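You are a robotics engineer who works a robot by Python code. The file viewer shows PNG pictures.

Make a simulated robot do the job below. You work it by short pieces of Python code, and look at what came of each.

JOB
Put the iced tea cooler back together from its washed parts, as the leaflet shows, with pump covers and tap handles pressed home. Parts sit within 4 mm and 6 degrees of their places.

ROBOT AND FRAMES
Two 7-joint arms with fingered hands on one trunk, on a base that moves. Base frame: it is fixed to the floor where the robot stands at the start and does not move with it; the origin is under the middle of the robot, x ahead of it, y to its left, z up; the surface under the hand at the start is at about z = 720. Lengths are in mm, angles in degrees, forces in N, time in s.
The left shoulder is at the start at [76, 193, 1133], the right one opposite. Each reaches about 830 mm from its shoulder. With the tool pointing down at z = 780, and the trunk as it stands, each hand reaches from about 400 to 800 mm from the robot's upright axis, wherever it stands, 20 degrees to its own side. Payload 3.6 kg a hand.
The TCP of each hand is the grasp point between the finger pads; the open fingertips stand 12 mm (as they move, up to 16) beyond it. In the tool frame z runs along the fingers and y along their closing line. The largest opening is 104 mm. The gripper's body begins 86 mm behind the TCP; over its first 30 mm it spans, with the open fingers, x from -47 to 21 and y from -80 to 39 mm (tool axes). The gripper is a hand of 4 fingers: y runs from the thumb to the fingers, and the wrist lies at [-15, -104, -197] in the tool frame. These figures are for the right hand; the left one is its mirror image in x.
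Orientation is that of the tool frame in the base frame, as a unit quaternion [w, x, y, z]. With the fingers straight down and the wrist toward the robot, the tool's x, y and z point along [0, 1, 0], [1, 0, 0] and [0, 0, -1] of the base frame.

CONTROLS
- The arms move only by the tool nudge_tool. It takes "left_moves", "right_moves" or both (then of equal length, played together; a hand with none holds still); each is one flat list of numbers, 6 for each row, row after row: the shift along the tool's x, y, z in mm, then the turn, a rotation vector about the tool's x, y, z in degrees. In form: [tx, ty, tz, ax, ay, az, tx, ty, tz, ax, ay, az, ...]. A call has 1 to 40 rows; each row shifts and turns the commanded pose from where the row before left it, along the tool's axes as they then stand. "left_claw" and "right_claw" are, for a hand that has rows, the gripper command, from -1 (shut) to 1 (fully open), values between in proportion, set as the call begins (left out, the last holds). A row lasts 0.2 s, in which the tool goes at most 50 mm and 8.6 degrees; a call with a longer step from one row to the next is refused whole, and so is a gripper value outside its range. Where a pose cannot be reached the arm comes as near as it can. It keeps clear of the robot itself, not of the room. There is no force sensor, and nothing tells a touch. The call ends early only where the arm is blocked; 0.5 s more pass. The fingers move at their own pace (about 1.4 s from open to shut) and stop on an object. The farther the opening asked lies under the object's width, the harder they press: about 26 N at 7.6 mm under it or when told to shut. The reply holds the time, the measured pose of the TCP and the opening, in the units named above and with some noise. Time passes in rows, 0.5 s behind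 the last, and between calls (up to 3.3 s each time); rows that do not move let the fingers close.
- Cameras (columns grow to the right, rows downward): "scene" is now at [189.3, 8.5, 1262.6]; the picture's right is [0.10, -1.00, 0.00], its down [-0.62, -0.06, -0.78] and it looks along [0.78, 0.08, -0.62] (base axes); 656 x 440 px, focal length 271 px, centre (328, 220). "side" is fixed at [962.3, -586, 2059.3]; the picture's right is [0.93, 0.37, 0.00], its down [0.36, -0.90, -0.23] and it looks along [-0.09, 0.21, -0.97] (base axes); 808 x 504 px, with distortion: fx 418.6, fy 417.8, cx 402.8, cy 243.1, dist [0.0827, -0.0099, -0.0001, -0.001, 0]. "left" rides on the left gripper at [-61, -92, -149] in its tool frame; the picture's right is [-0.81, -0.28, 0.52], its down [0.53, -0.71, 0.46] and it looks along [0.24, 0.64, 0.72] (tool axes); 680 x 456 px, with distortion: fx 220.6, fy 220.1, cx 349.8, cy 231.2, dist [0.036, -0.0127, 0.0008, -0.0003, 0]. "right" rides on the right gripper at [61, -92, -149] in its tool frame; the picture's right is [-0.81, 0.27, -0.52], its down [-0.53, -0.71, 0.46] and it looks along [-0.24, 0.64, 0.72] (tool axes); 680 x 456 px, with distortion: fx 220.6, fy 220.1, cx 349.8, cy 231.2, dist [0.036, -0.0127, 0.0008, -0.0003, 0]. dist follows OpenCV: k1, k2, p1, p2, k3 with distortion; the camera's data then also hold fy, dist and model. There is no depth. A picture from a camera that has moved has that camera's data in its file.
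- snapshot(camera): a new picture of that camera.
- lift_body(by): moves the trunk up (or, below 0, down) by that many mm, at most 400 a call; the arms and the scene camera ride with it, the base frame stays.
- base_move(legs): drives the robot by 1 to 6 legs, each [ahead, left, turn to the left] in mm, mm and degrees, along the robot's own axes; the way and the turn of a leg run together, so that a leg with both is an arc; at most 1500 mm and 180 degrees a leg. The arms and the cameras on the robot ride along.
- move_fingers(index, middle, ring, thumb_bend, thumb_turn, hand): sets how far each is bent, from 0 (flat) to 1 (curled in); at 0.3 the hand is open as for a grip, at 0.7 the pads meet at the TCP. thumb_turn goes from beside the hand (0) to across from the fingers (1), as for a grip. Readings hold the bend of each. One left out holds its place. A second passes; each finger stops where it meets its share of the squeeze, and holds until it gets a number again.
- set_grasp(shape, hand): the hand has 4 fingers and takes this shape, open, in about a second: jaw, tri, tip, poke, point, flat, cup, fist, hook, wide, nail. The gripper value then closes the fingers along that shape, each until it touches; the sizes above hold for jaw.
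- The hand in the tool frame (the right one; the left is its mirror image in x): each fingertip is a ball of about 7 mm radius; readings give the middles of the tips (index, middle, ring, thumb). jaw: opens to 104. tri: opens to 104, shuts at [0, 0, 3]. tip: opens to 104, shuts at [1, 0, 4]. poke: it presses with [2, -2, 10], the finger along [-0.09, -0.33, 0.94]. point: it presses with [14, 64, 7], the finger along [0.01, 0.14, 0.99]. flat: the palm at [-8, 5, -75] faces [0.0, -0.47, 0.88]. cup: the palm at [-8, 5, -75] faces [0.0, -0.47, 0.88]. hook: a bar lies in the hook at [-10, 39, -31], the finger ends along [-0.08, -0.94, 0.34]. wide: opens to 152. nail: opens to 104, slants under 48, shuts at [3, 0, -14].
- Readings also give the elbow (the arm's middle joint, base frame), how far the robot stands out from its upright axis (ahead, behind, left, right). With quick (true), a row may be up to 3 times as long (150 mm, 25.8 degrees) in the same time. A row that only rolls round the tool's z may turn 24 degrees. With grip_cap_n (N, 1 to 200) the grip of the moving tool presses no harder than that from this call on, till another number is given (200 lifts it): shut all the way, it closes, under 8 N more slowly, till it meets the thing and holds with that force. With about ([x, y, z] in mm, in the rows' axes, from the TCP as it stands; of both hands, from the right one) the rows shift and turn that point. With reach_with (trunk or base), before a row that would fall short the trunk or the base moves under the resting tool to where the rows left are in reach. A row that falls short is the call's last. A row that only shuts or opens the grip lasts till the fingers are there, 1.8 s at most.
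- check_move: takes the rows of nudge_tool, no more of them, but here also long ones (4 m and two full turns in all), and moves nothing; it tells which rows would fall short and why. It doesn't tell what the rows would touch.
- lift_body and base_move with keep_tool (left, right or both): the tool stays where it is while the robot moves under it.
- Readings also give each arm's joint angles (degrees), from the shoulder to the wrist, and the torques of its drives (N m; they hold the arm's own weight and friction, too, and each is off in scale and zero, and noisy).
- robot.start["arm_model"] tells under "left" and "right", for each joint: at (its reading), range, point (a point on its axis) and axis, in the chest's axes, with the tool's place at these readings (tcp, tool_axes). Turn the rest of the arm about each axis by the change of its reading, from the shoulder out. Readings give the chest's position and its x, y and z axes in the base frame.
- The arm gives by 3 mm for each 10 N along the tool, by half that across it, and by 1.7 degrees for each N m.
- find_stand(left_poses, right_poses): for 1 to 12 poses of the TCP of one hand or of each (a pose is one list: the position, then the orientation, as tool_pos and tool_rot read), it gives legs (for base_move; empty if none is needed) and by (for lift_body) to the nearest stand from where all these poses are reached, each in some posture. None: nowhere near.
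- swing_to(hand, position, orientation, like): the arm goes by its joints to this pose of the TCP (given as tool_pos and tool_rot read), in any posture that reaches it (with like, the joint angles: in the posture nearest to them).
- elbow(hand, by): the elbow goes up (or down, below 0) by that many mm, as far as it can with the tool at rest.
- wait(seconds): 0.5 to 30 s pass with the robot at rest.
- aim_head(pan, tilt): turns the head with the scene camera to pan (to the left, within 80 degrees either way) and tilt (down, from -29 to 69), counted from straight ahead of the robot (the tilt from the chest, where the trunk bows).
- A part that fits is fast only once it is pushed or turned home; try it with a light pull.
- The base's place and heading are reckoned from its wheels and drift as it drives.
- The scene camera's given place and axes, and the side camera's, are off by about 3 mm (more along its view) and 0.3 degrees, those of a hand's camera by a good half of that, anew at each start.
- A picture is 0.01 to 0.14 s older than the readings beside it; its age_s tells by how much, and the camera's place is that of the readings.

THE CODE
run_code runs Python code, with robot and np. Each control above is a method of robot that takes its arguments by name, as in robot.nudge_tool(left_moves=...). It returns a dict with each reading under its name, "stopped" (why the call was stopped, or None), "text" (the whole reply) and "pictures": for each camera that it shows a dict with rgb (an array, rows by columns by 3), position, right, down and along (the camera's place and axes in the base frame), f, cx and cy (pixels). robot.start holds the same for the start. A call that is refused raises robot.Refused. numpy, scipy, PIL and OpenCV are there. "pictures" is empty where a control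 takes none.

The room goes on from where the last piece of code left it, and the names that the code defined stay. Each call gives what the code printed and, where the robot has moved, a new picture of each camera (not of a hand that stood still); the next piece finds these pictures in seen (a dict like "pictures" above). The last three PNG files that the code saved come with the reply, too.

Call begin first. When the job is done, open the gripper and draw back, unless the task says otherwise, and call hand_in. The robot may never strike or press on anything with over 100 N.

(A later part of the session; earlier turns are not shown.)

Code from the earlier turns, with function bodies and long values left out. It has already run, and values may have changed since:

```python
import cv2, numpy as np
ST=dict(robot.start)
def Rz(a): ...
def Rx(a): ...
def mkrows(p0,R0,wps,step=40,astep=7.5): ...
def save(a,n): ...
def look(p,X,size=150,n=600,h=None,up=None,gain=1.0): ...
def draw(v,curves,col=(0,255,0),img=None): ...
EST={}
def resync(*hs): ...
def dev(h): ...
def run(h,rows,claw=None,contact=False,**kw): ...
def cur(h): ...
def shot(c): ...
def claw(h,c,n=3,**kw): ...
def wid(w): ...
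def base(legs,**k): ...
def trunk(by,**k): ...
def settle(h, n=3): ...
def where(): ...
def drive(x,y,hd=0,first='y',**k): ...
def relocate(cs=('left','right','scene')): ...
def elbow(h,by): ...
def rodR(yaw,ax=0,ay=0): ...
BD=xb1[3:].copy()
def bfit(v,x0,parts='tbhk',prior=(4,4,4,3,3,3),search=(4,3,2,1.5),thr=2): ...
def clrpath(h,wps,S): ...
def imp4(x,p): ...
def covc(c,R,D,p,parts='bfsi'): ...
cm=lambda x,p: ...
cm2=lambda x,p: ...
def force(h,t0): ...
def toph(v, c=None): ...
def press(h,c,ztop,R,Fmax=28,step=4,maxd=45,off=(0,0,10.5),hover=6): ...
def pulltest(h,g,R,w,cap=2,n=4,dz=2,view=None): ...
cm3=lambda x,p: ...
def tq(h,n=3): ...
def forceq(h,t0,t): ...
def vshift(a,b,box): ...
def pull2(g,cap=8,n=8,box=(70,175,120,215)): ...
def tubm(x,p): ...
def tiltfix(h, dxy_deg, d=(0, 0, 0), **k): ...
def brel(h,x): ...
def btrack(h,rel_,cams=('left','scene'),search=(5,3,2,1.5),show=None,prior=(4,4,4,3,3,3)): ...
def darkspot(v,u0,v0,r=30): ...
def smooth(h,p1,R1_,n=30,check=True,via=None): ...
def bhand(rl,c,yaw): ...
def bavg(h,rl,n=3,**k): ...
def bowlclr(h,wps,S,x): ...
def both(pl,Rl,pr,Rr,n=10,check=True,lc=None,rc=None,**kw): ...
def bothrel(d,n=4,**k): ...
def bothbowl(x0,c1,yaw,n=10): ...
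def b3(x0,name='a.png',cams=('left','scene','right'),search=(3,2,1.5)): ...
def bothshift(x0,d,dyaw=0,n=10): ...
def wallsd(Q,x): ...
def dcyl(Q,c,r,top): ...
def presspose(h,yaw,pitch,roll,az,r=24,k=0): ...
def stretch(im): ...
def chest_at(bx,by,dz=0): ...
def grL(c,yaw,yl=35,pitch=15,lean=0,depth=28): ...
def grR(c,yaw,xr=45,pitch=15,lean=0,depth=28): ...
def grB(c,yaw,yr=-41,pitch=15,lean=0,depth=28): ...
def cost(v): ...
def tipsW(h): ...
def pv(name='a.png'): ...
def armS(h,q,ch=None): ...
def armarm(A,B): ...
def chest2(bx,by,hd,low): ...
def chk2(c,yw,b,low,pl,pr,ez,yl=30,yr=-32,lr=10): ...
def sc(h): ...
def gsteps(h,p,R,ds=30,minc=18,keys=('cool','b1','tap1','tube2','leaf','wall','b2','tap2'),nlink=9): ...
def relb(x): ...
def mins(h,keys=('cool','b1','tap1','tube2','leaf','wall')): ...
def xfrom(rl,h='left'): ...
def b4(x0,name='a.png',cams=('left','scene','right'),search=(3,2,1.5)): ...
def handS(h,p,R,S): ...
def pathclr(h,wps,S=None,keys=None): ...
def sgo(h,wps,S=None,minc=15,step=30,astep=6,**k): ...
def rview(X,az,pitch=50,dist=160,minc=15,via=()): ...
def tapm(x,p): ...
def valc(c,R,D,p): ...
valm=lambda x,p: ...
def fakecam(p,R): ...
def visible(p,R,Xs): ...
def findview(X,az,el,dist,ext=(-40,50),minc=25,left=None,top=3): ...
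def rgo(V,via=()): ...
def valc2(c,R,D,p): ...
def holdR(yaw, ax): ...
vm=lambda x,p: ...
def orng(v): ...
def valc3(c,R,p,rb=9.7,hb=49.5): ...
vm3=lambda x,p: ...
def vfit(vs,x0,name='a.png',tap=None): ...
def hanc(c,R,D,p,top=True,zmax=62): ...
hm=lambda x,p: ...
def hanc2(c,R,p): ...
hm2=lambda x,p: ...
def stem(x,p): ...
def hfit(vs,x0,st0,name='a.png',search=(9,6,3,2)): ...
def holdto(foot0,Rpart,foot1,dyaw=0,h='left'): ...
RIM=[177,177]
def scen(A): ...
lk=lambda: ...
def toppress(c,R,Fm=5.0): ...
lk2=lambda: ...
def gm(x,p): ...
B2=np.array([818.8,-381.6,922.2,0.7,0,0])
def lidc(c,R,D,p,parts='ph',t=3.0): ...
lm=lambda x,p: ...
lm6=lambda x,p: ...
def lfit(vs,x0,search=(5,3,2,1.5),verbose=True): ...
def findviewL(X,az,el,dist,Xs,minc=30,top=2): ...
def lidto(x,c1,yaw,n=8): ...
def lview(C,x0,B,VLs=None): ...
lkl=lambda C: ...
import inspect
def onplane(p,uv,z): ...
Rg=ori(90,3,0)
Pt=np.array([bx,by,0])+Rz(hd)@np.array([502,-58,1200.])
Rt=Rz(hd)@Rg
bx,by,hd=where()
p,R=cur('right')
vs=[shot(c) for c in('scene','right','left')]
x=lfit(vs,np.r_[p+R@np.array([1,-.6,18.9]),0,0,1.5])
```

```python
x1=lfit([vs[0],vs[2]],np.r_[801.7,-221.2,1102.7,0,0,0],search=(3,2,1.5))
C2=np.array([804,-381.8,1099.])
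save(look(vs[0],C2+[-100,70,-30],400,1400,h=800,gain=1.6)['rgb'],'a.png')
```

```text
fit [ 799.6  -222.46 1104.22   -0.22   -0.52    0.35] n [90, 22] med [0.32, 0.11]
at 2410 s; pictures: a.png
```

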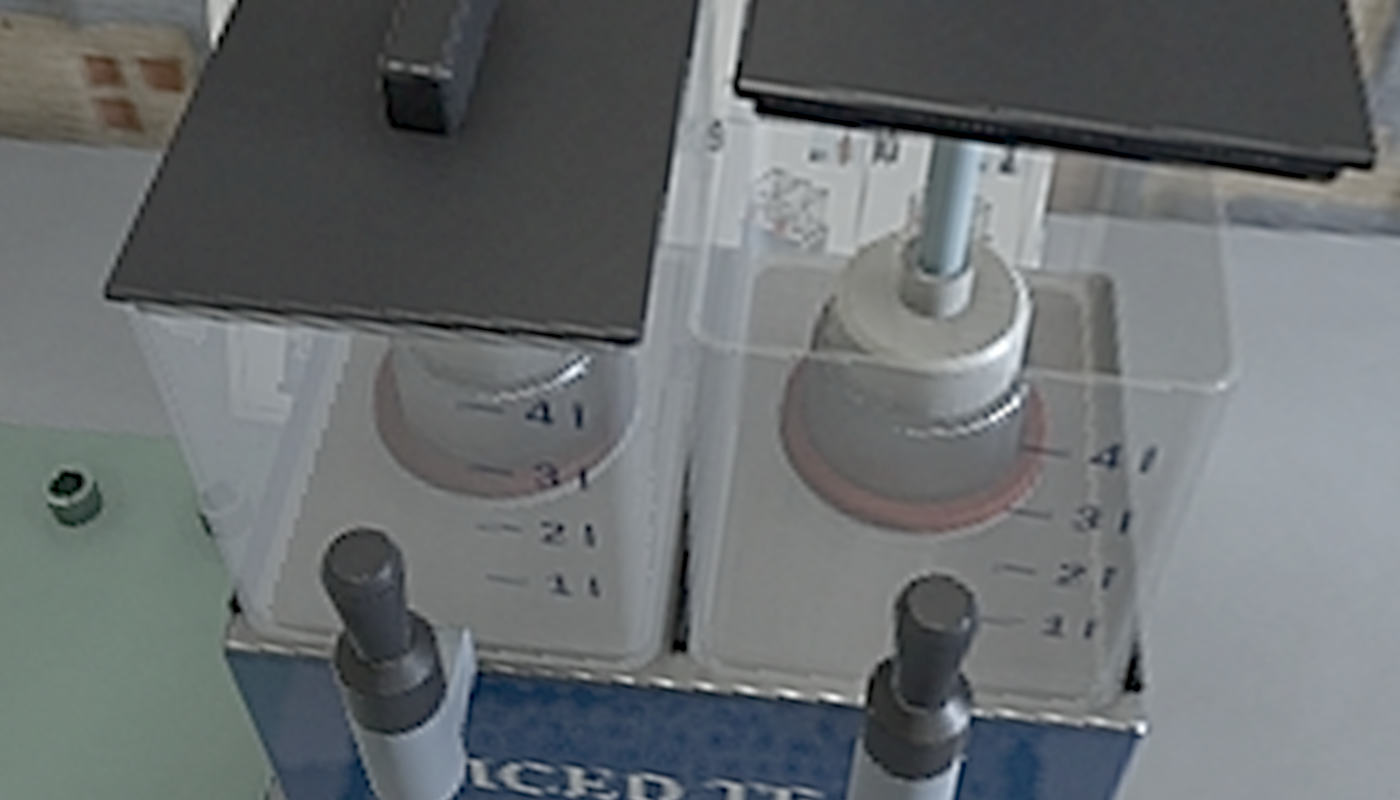

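```python
xb,m=bfit([vs[0],vs[2]],B2,search=(3,2,1.5),prior=(4,4,1,.5,.5,2)); print(B2)
xb0,m=bfit([vs[0]],B2,search=(3,2,1.5),prior=(4,4,.1,.1,.1,2))
save(np.hstack([draw(look(v,B2[:3]+[-35,0,120],330,700,gain=1.5),m(xb,v)) for v in (vs[0],vs[2])]),'a.png')
F=np.array([698,-382,1100.]); Xs=[F+[0,80,0],F+[0,-80,0],F+[0,80,30],F+[0,-80,30],F+[0,0,-25]]
opts=[]
for az,el,d in[(0,5,200),(-15,5,220),(-25,5,250),(-15,15,220)]:
    opts+=findviewL(F,az,el,d,Xs)
```

```text
fit [ 820.52 -381.91  922.23   -0.28    0.11   -0.42] n [114, 46] med [0.5, 0.44]
[ 818.8 -381.6  922.2    0.7    0.     0. ]
fit [ 820.91 -381.01  922.2     0.66    0.     -0.55] n [104] med [0.43]
0 5 200 (-30, 65, 0, 50) [ 680. -416. 1137.] [-11. -14. -28. 133.  28. -24. -45.] [ 235. -230. 1013.]
0 5 200 (-30, 65, 20, 52) [ 680. -361. 1150.] [ 20.  22. -62. 137. -64. -58.  53.] [ 386.  -50. 1012.]
-15 5 220 (-45, 65, 0, 60) [ 653. -405. 1139.] [ -3.   6. -26. 137.  43. -27. -35.] [ 276. -123.  993.]
-15 5 220 (-5, 80, -40, 76) [ 649. -389. 1183.] [  6.  23. -39. 134.  74.   8. -54.] [ 318.  -37. 1009.]
-25 5 250 (-15, 80, -40, 83) [ 621. -367. 1185.] [ -7.  11. -18. 137. 106. -25. -79.] [ 255.  -94. 1000.]
-15 15 220 none 25
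at 2410 s; pictures: a.png
```

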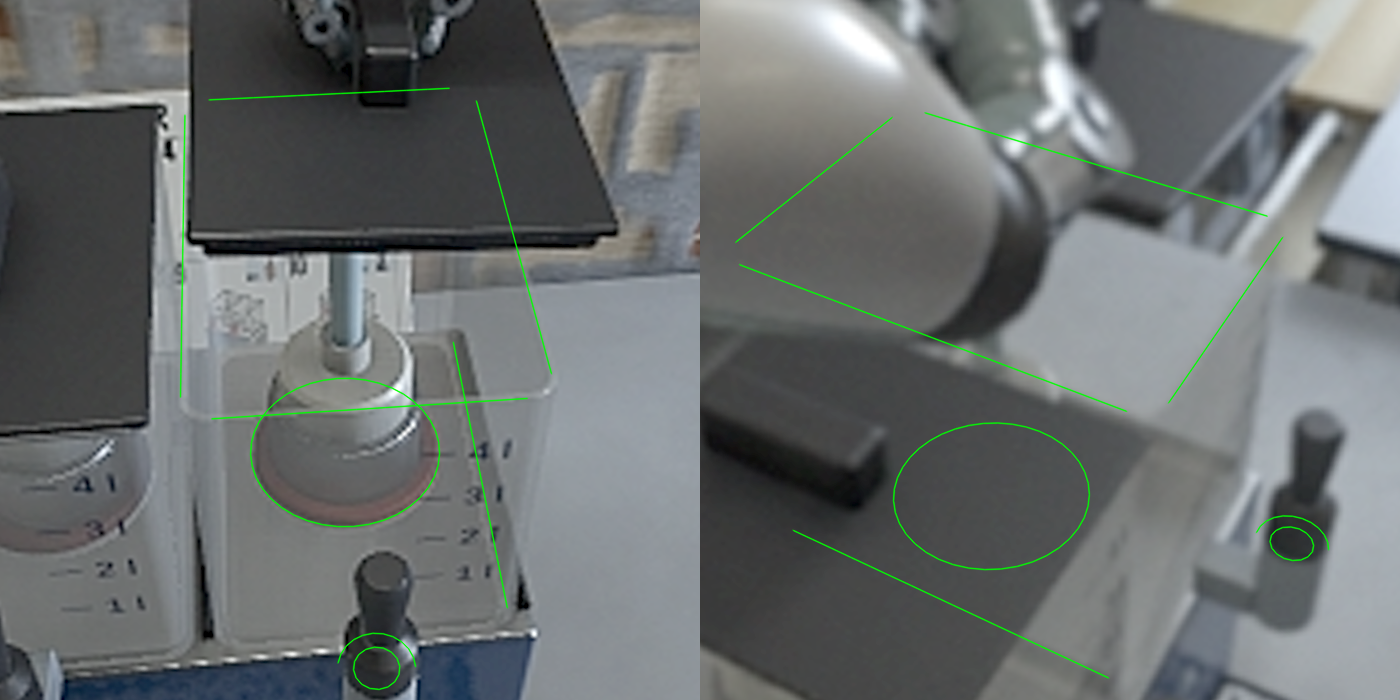

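```python
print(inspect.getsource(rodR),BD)
xr,m=bfit([vs[0]],B2,parts='t',search=(3,2,1.5),prior=(4,4,.1,2,.05,.05))
lidto(x,[804,-381.8,1150],0.7,10)
robot.wait(seconds=.5)
vs=[shot(c) for c in('scene','right')]
x=lfit(vs,np.r_[804,-381.8,1150,0.7,0,0])
lidto(x,[804,-381.8,1128],0.7,8)
robot.wait(seconds=.5)
vs=[shot(c) for c in('scene','right','left')]
x=lfit(vs[:2],np.r_[804,-381.8,1128,0.7,0,0],search=(3,2,1.5))
def v2(vs,x):
    ims=[look(vs[0],C2+[-105,0,5],200,1400,h=450,gain=1.6)['rgb'],look(vs[1],C2+[-10,-74,0],280,1400,h=450,gain=1.6,up=[0,1,0.3])['rgb']]
    if len(vs)>2: ims.append(look(vs[2],C2+[-100,0,5],200,1400,h=450,gain=1.8)['rgb'])
    save(np.vstack(ims),'a.png')
v2(vs,x)
```

```text
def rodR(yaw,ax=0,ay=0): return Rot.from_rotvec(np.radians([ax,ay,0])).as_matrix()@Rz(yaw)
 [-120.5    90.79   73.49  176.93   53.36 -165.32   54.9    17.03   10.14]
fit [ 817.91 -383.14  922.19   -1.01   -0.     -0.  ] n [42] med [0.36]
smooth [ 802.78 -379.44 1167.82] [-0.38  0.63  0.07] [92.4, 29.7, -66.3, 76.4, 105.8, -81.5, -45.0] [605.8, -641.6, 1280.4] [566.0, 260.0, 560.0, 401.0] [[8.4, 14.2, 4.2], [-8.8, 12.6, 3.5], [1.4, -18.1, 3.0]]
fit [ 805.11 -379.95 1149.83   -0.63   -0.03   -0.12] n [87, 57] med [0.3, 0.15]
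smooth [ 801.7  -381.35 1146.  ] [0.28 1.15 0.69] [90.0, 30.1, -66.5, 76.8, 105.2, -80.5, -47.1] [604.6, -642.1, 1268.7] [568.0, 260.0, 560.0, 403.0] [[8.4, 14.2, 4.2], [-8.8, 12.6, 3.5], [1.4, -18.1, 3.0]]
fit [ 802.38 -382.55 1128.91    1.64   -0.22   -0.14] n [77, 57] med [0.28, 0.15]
at 2415 s; pictures: scene, right, side, a.png
```

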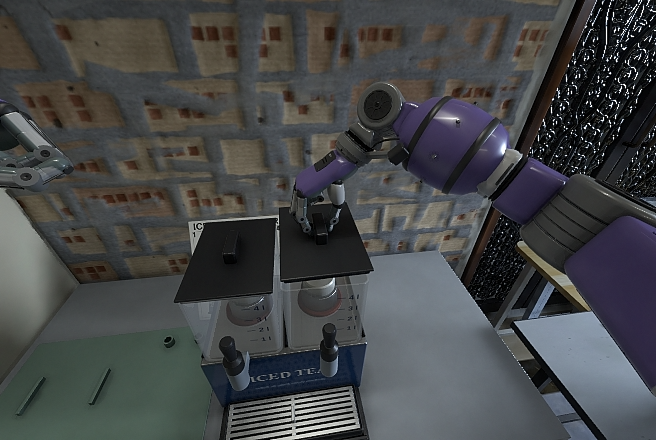

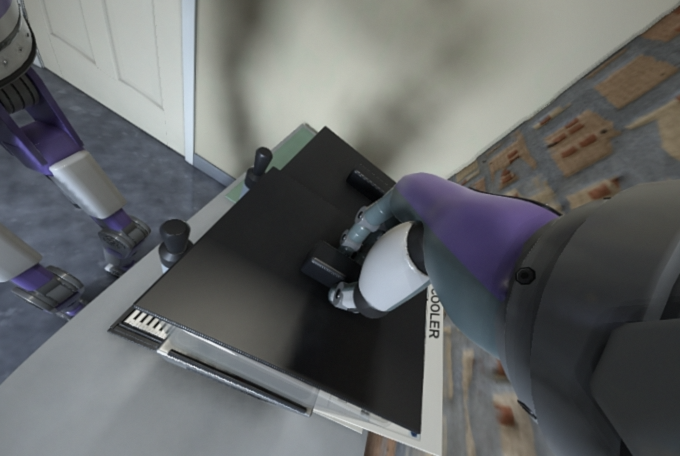

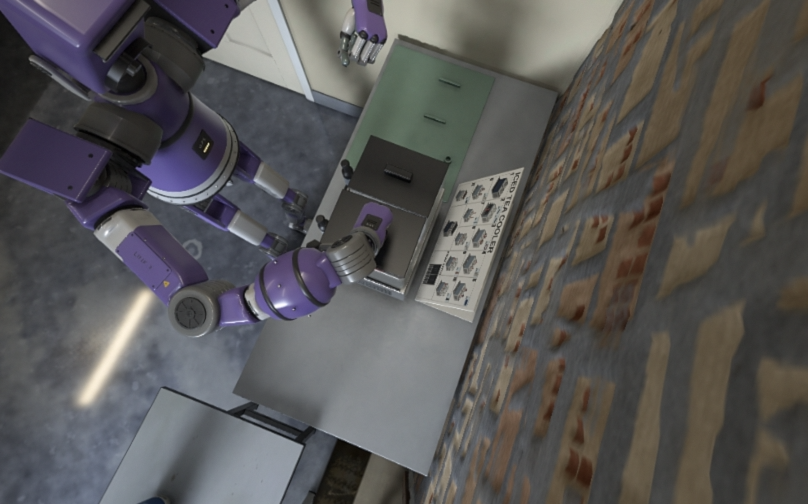

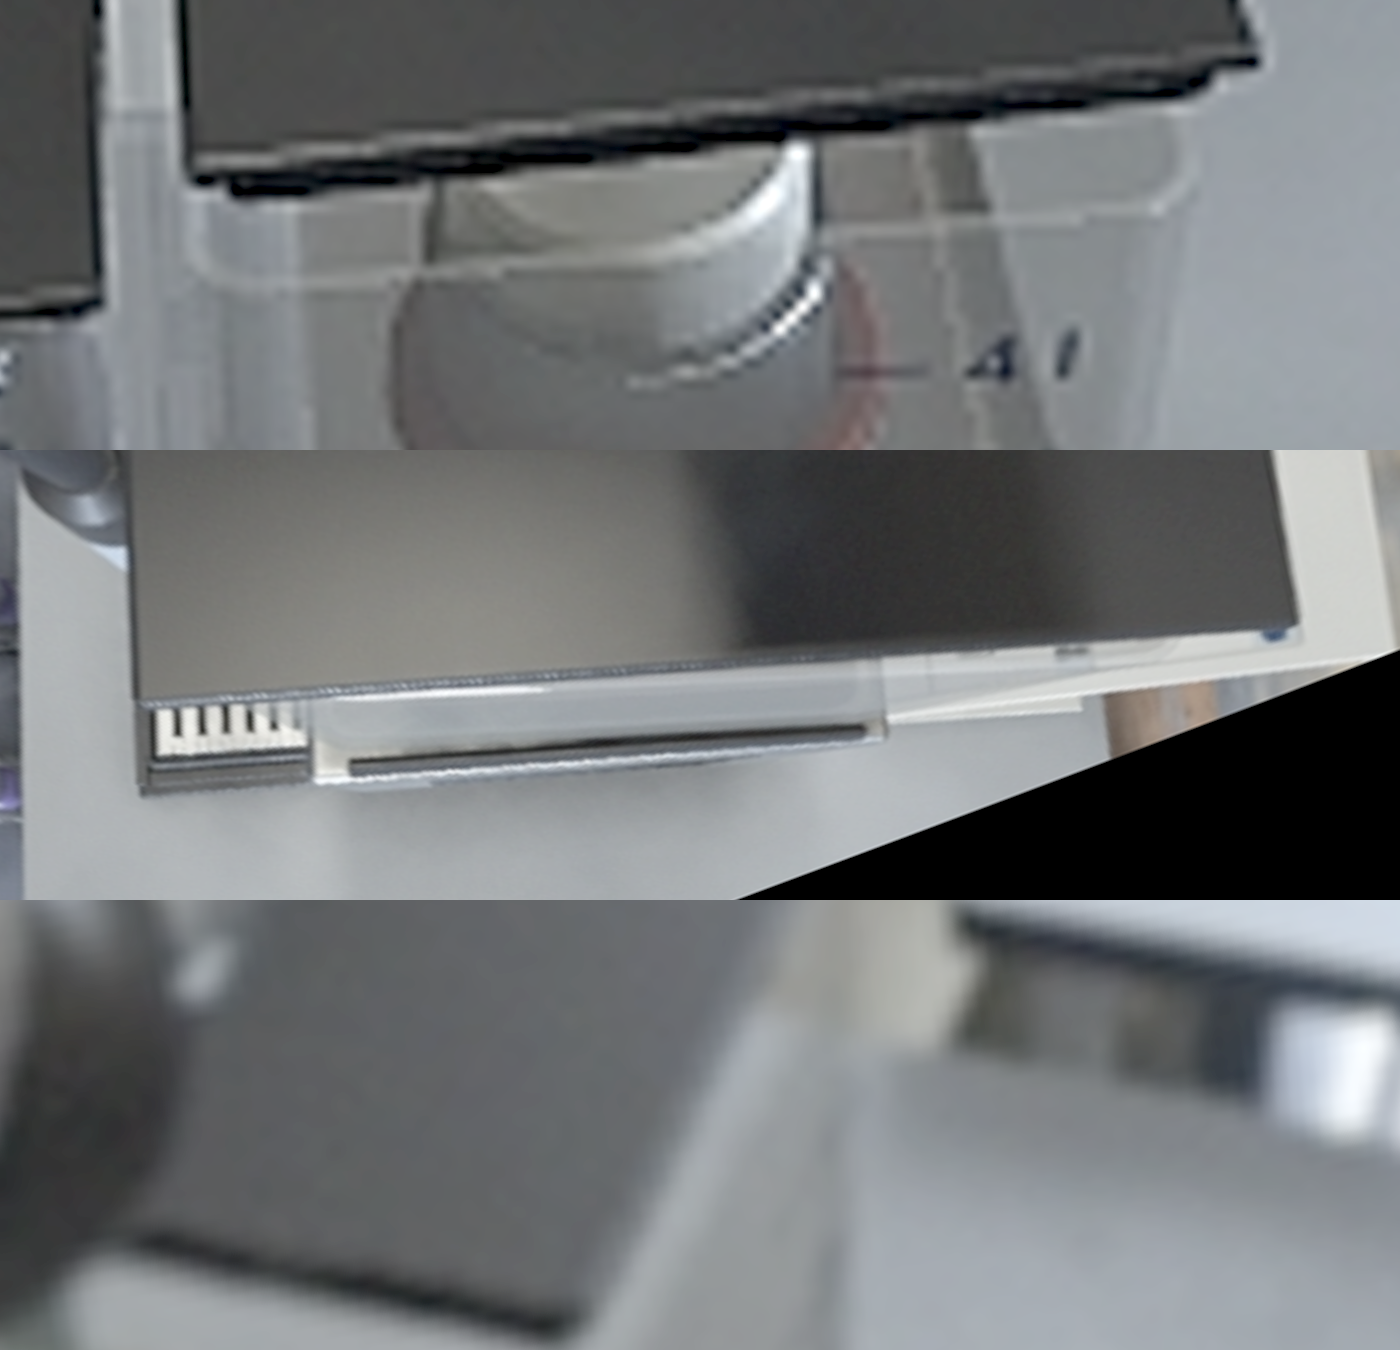

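```python
EST['right']['contact']=False; settle('right',4)
def avgshot(c,n=4):
    ps=[]
    for i in range(n):
        ps.append(shot(c))
    p=dict(ps[-1]); p['rgb']=np.mean([q['rgb'].astype(float) for q in ps],0).round().astype(np.uint8)
    p['position']=np.mean([q['position'] for q in ps],0)
    return p
vs=[avgshot('scene'),avgshot('right')]
x=lfit(vs,np.r_[803,-382,1128,0.7,0,0],search=(3,2,1.5))
lfit(vs[:1],np.r_[803,-382,1128,0.7,0,0],search=(3,2,1.5));lfit(vs[1:],np.r_[803,-382,1128,0.7,0,0],search=(3,2,1.5))
def rim(c,yaw,hl=105.6,hw=73.5,r=14):
    P=[]
    for cx,cy,a0 in[(1,1,0),(-1,1,90),(-1,-1,180),(1,-1,270)]:
        for a in np.radians(np.linspace(a0,a0+90,7)): P.append([cx*(hl-r)+r*np.cos(a),cy*(hw-r)+r*np.sin(a),0])
    P.append(P[0]); return [np.array(c)+np.array(P)@Rz(yaw).T]
w0=look(vs[0],C2+[-105,0,5],200,1400,h=400,gain=1.6); w1=look(vs[1],C2+[-10,-74,0],280,1400,h=400,gain=1.6,up=[0,1,0.3])
cr=rim([803,-382.8,1099],0)
save(np.vstack([draw(w0,cr+lm6(x,vs[0])),w1['rgb'],draw(w1,cr+lm6(x,vs[1]))]),'a.png')
```

```text
fit [ 802.71 -382.49 1129.49    1.36   -0.43    0.18] n [84, 56] med [0.29, 0.14]
fit [ 801.46 -383.   1127.41    1.57   -0.15   -1.37] n [82] med [0.15]
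fit [ 802.77 -382.51 1129.58    1.37   -0.54    0.27] n [57] med [0.12]
at 2419 s; pictures: scene, side, a.png
```

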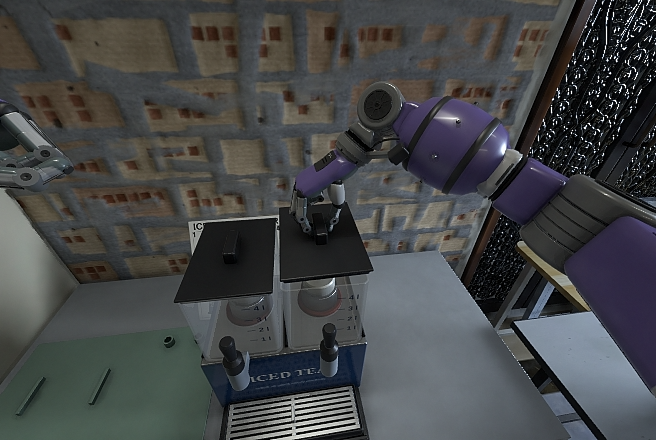

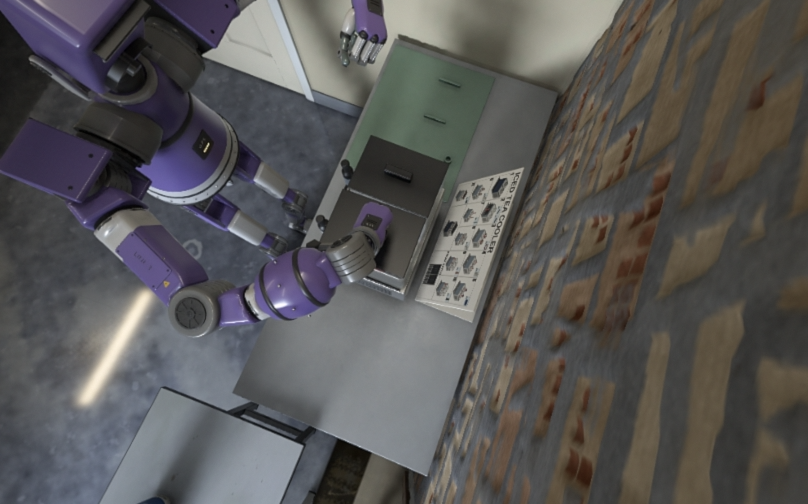

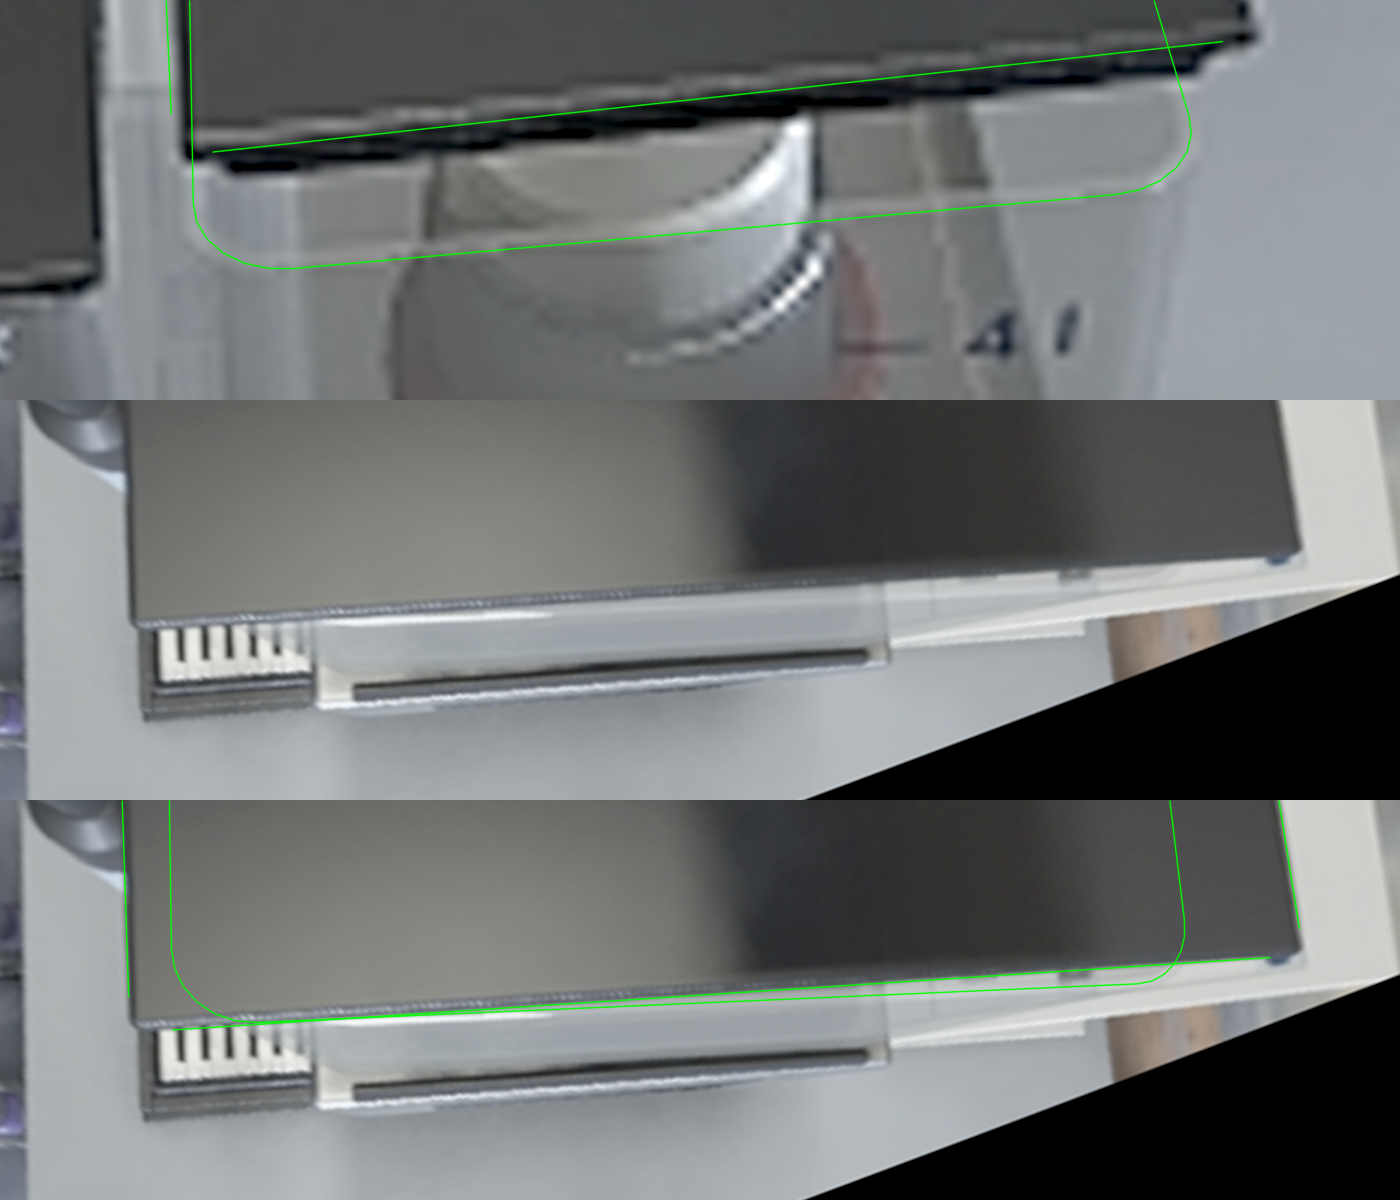

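```python
lidto(x,[803,-383.1,1114],0.15,8)
t0=tq('right',3)
vs=[shot('scene'),shot('right')]
x=lfit(vs,np.r_[803,-383,1114,0.2,0,0],search=(3,2,1.5))
for i in range(11):
    p,R=cur('right'); run('right',mkrows(p,R,[(p+[0,0,-1.5],R)]),None,True)
    tq('right',1); F_=force('right',t0); print(i,cur('right')[0],dev('right')[0],F_)
    if np.linalg.norm(F_)>2.8: break
vs=[shot('scene'),shot('right')]
x=lfit(vs,np.r_[803,-383,cur('right')[0][2]-17,0.2,0,0],search=(3,2,1.5)); v2(vs,x)
```

```text
smooth [ 801.86 -381.   1131.52] [ 0.56 -1.81 -2.23] [88.0, 30.8, -66.5, 77.9, 103.8, -78.9, -46.7] [601.2, -645.9, 1260.0] [566.0, 260.0, 560.0, 406.0] [[8.4, 14.2, 4.2], [-8.6, 14.0, 2.9], [-0.1, -18.2, 3.3]]
fit [ 802.49 -382.79 1113.77    0.35   -0.44    0.44] n [83, 64] med [0.3, 0.15]
0 [ 801.86 -381.   1130.02] [ 0.36 -2.01 -1.23] [-0.08 -0.29  0.27]
1 [ 801.86 -381.   1128.52] [ 0.23  1.3  -0.83] [ 0.29 -0.18  0.82]
2 [ 801.86 -381.   1127.02] [ 0.12  0.9  -0.63] [0.04 1.17 0.29]
3 [ 801.86 -381.   1125.52] [ 0.19 -0.6  -0.63] [-0.46  2.4   2.35]
fit [ 799.97 -383.68 1108.      0.33    0.92    0.42] n [83, 46] med [0.36, 0.27]
at 2426 s; pictures: scene, right, side, a.png
```

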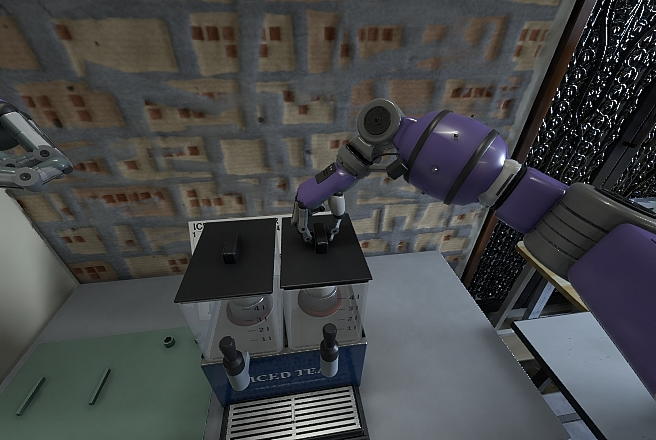

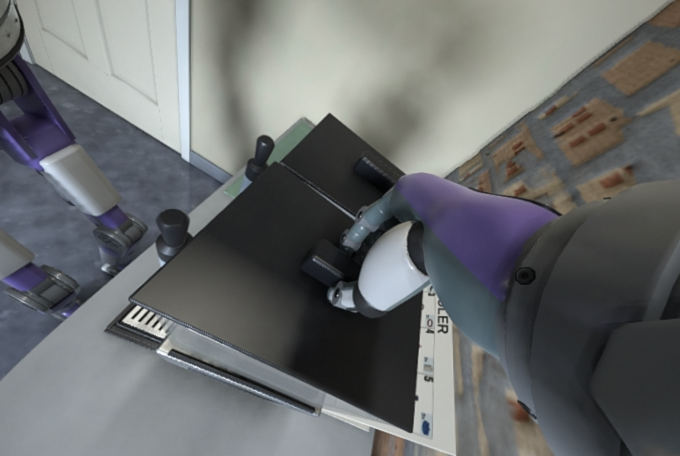

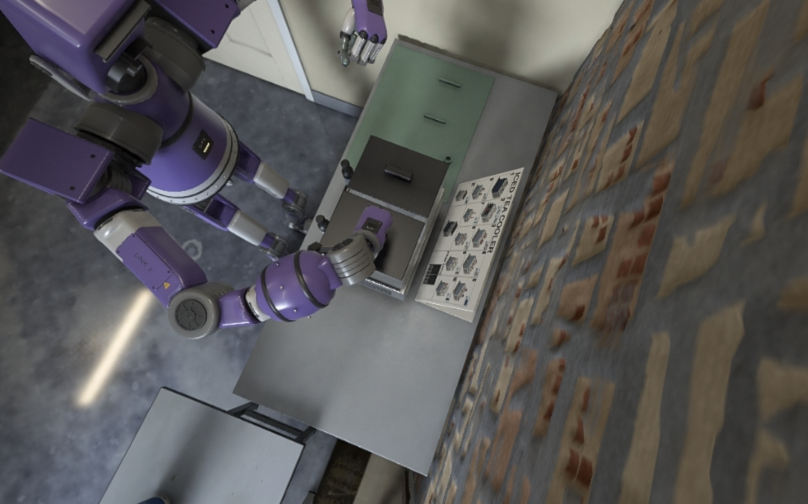

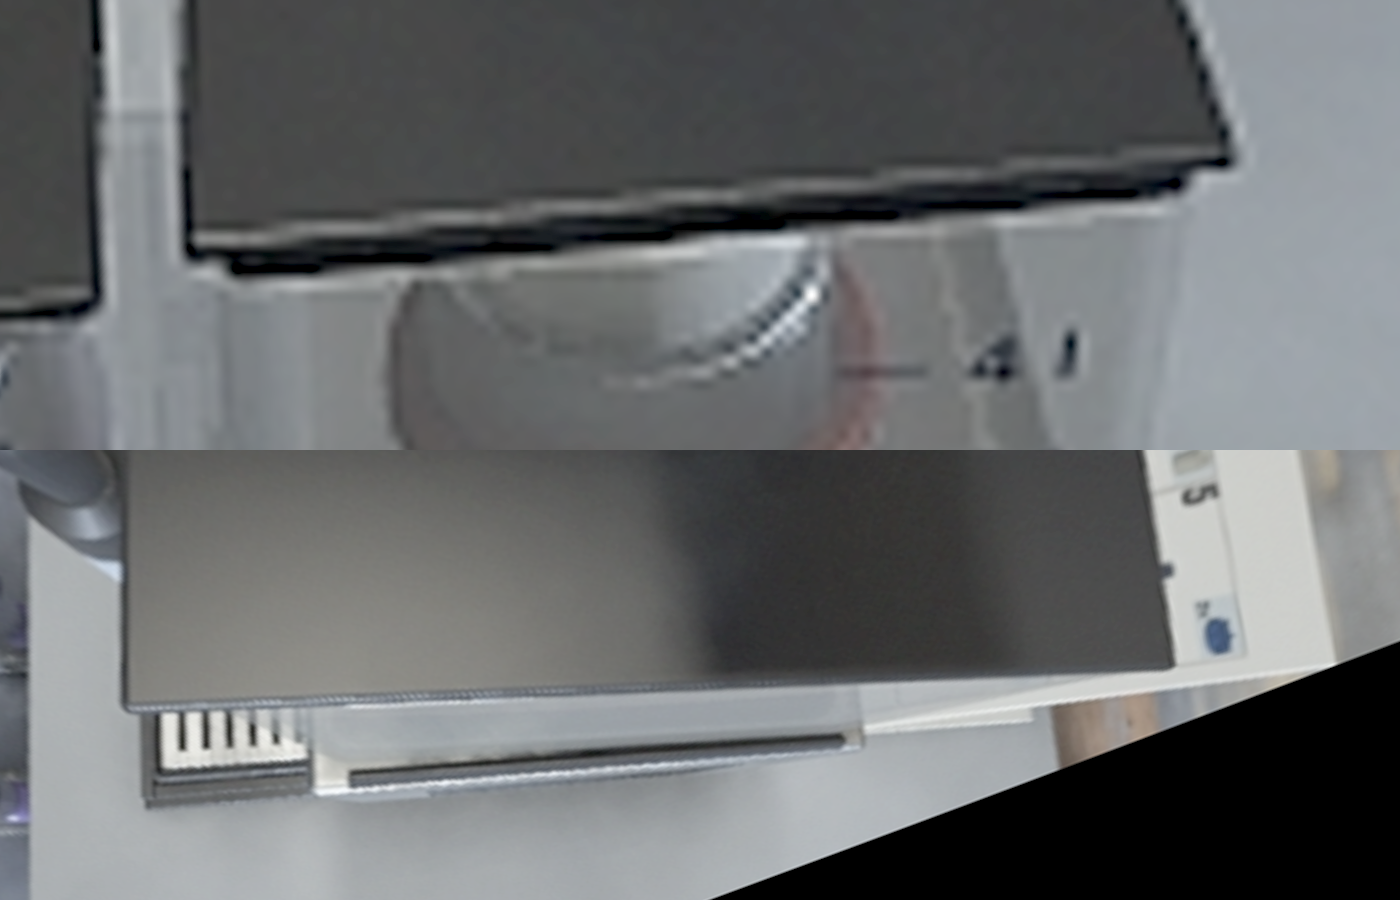

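```python
vs=[avgshot('scene'),avgshot('right')]
for x0 in ([803,-383,1108,0.2,0,3],[801,-383,1108,0.2,0,2]):
    x=lfit(vs,np.array(x0,float),search=(6,4,3,2,1.5))
    lfit(vs[1:],x,search=(3,2,1.5))
w0=look(vs[0],C2+[-105,0,5],200,1400,h=400,gain=1.6); w1=look(vs[1],C2+[0,0,0],330,1400,h=900,gain=1.6,up=[0,1,0.3])
save(np.vstack([draw(w0,cr+lm6(x,vs[0])),draw(w1,cr+lm6(x,vs[1]))]),'a.png')
```

```text
fit [ 801.19 -384.32 1107.87   -0.03    1.45    3.25] n [83, 59] med [0.31, 0.29]
fit [ 801.35 -384.61 1108.93    0.01    0.38    3.41] n [62] med [0.11]
fit [ 799.88 -384.26 1106.86   -0.17    0.91    1.57] n [88, 64] med [0.35, 0.26]
fit [ 801.36 -384.6  1108.91    0.02    0.36    3.42] n [62] med [0.14]
at 2426 s; pictures: a.png
```

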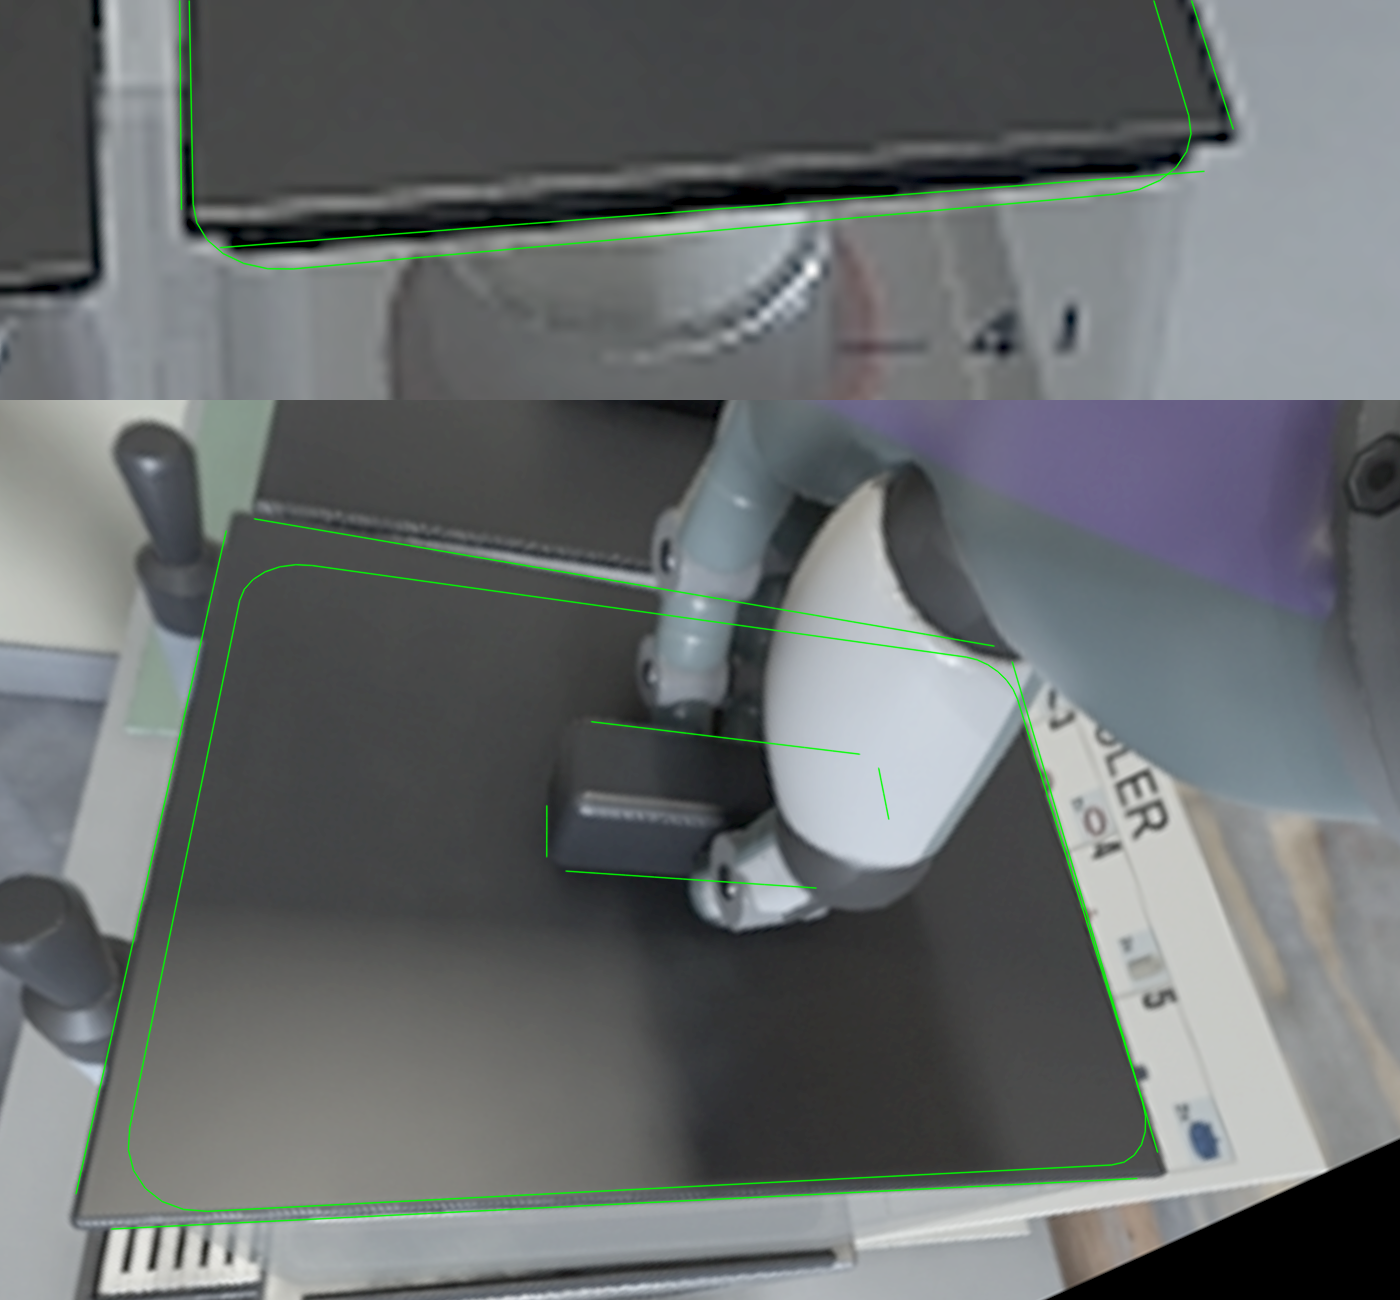

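```python
p,R=cur('right'); smooth('right',p+[2.6,2.0,0.6],R,5)
tq('right',1); print(force('right',t0))
for i in range(8):
    p,R=cur('right'); run('right',mkrows(p,R,[(p+[0,0,-1.2],R)]),None,True)
    tq('right',1); F_=force('right',t0); 
    x=lfit([shot('right')],np.r_[803.5,-382.5,cur('right')[0][2]-17,0,0,x[5]],search=(5,3,2,1.5),verbose=False)
    print(i,cur('right')[0],F_,x)
    if np.linalg.norm(F_)>3.2: break
vs=[shot('scene'),shot('right')]; v2(vs,x)
```

```text
smooth [ 804.46 -379.   1126.12] [ 0.02 -1.25 -2.03] [88.6, 30.7, -68.2, 77.3, 104.5, -77.7, -47.4] [604.2, -644.7, 1262.3] [568.0, 260.0, 561.0, 405.0] [[8.4, 14.2, 4.2], [-8.0, 13.6, 2.3], [1.3, -17.4, 3.1]]
[-0.06  0.32 -0.5 ]
0 [ 804.46 -379.   1124.92] [ 0.27 -0.38  0.9 ] [ 805.51 -381.93 1107.78    0.17   -0.09    2.8 ]
1 [ 804.46 -379.   1123.72] [0.68 0.04 2.91] [ 805.76 -381.76 1106.85    0.21    0.16    2.49]
2 [ 804.46 -379.   1122.52] [-0.1   0.28 -0.2 ] [ 803.29 -382.11 1103.3    -0.22   -0.58    0.16]
3 [ 804.46 -379.   1121.32] [0.04 0.05 0.31] [ 803.48 -382.14 1102.87   -0.19   -0.27    0.18]
4 [ 804.46 -379.   1120.12] [0.04 0.18 2.62] [ 804.72 -382.76 1103.03   -0.19   -0.15    0.21]
5 [ 804.46 -379.   1118.92] [ 0.03 -0.03  4.99] [ 804.77 -382.79 1102.99   -0.18   -0.08    0.23]
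at 2433 s; pictures: scene, right, side, a.png
```

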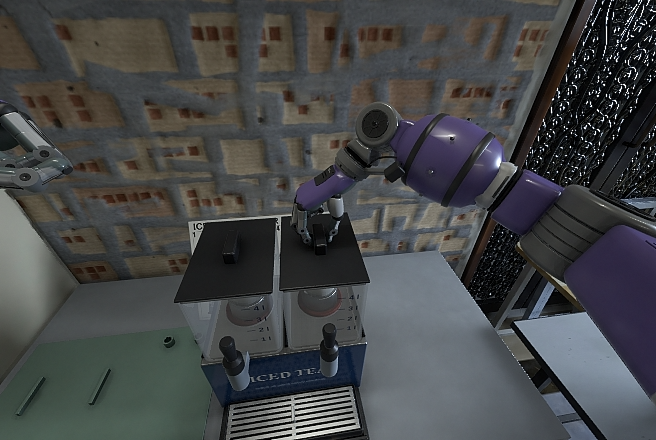

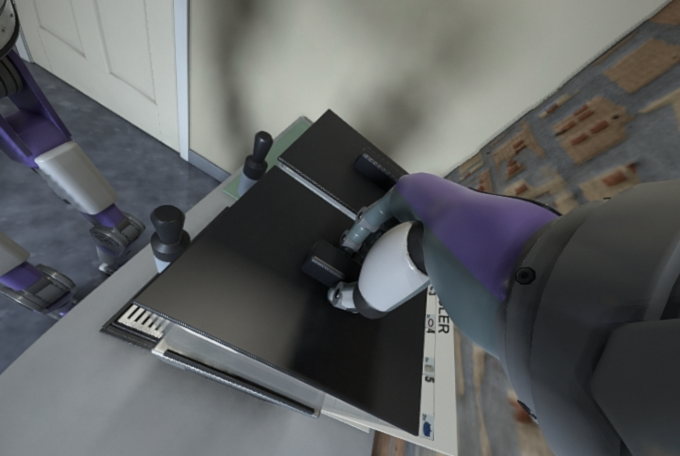

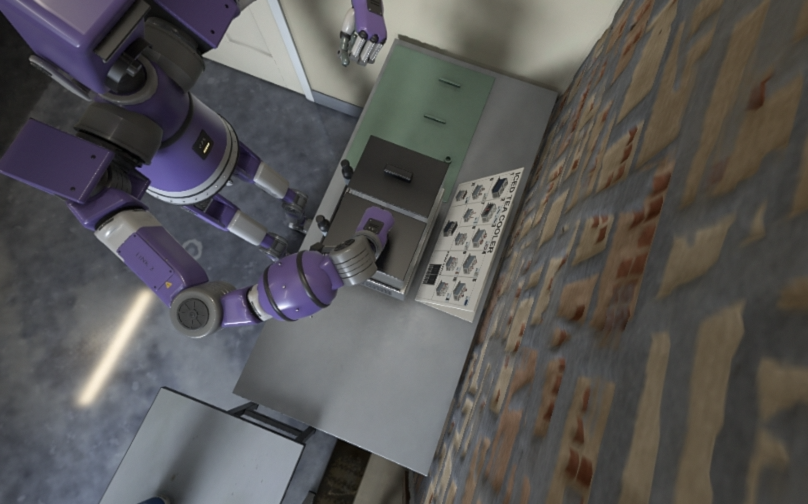

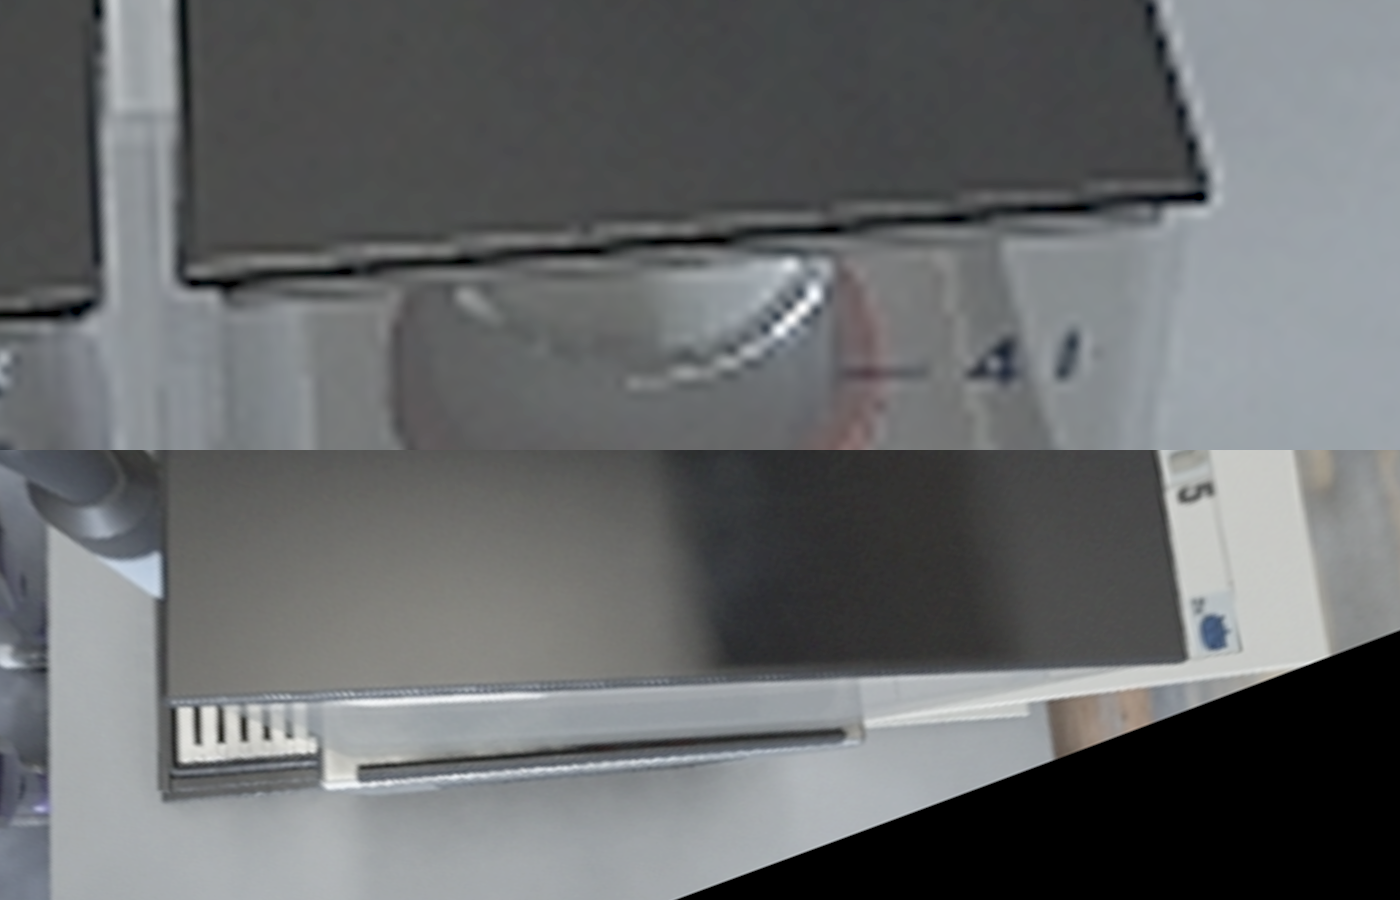

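```python
p,R=cur('right')
smooth('right',p+[0,0,1.6],R,3)
claw('right',wid(42),6,contact=True); print(ST['right_gripper_width'])
p,R=cur('right')
smooth('right',p+[0,0,75],R,9); RIM[1]=210
EST['right']['contact']=False; settle('right',3)
vs=[avgshot('scene'),avgshot('right')]
x2=lfit(vs,np.r_[804,-382.5,1103,0,0,0],search=(3,2,1.5)); x2r=lfit(vs[1:],np.r_[804,-382.5,1103,0,0,0],search=(3,2,1.5))
x1=lfit(vs,np.r_[801,-221.5,1103,0,0,0],search=(3,2,1.5))
save(look(vs[0],[720,-302,1020],480,1400,h=1100,gain=1.6)['rgb'],'a.png')
```

```text
smooth [ 804.46 -379.   1120.52] [ 0.63 -0.66 -0.03] [88.1, 30.5, -68.1, 77.0, 104.2, -77.4, -47.8] [601.0, -642.2, 1259.2] [568.0, 260.0, 560.0, 404.0] [[9.5, 14.4, 3.8], [-8.0, 12.9, 3.0], [1.3, -17.4, 3.1]]
39.3
smooth [ 804.46 -379.   1195.52] [-1.13  1.07 -1.43] [94.8, 28.8, -64.8, 74.9, 106.6, -84.3, -44.0] [609.9, -637.6, 1292.6] [567.0, 260.0, 560.0, 397.0] [[8.5, 28.2, 3.8], [-8.4, 27.4, 4.0], [-0.2, -28.9, 3.5]]
fit [ 805.24 -381.83 1102.     -0.06   -0.04   -0.03] n [89, 72] med [0.29, 0.11]
fit [ 803.55 -382.1  1103.49   -0.06   -0.6    -0.32] n [70] med [0.17]
fit [ 801.87 -221.22 1102.11    0.06   -0.27    0.07] n [89, 48] med [0.27, 0.31]
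at 2442 s; pictures: scene, right, side, a.png
```

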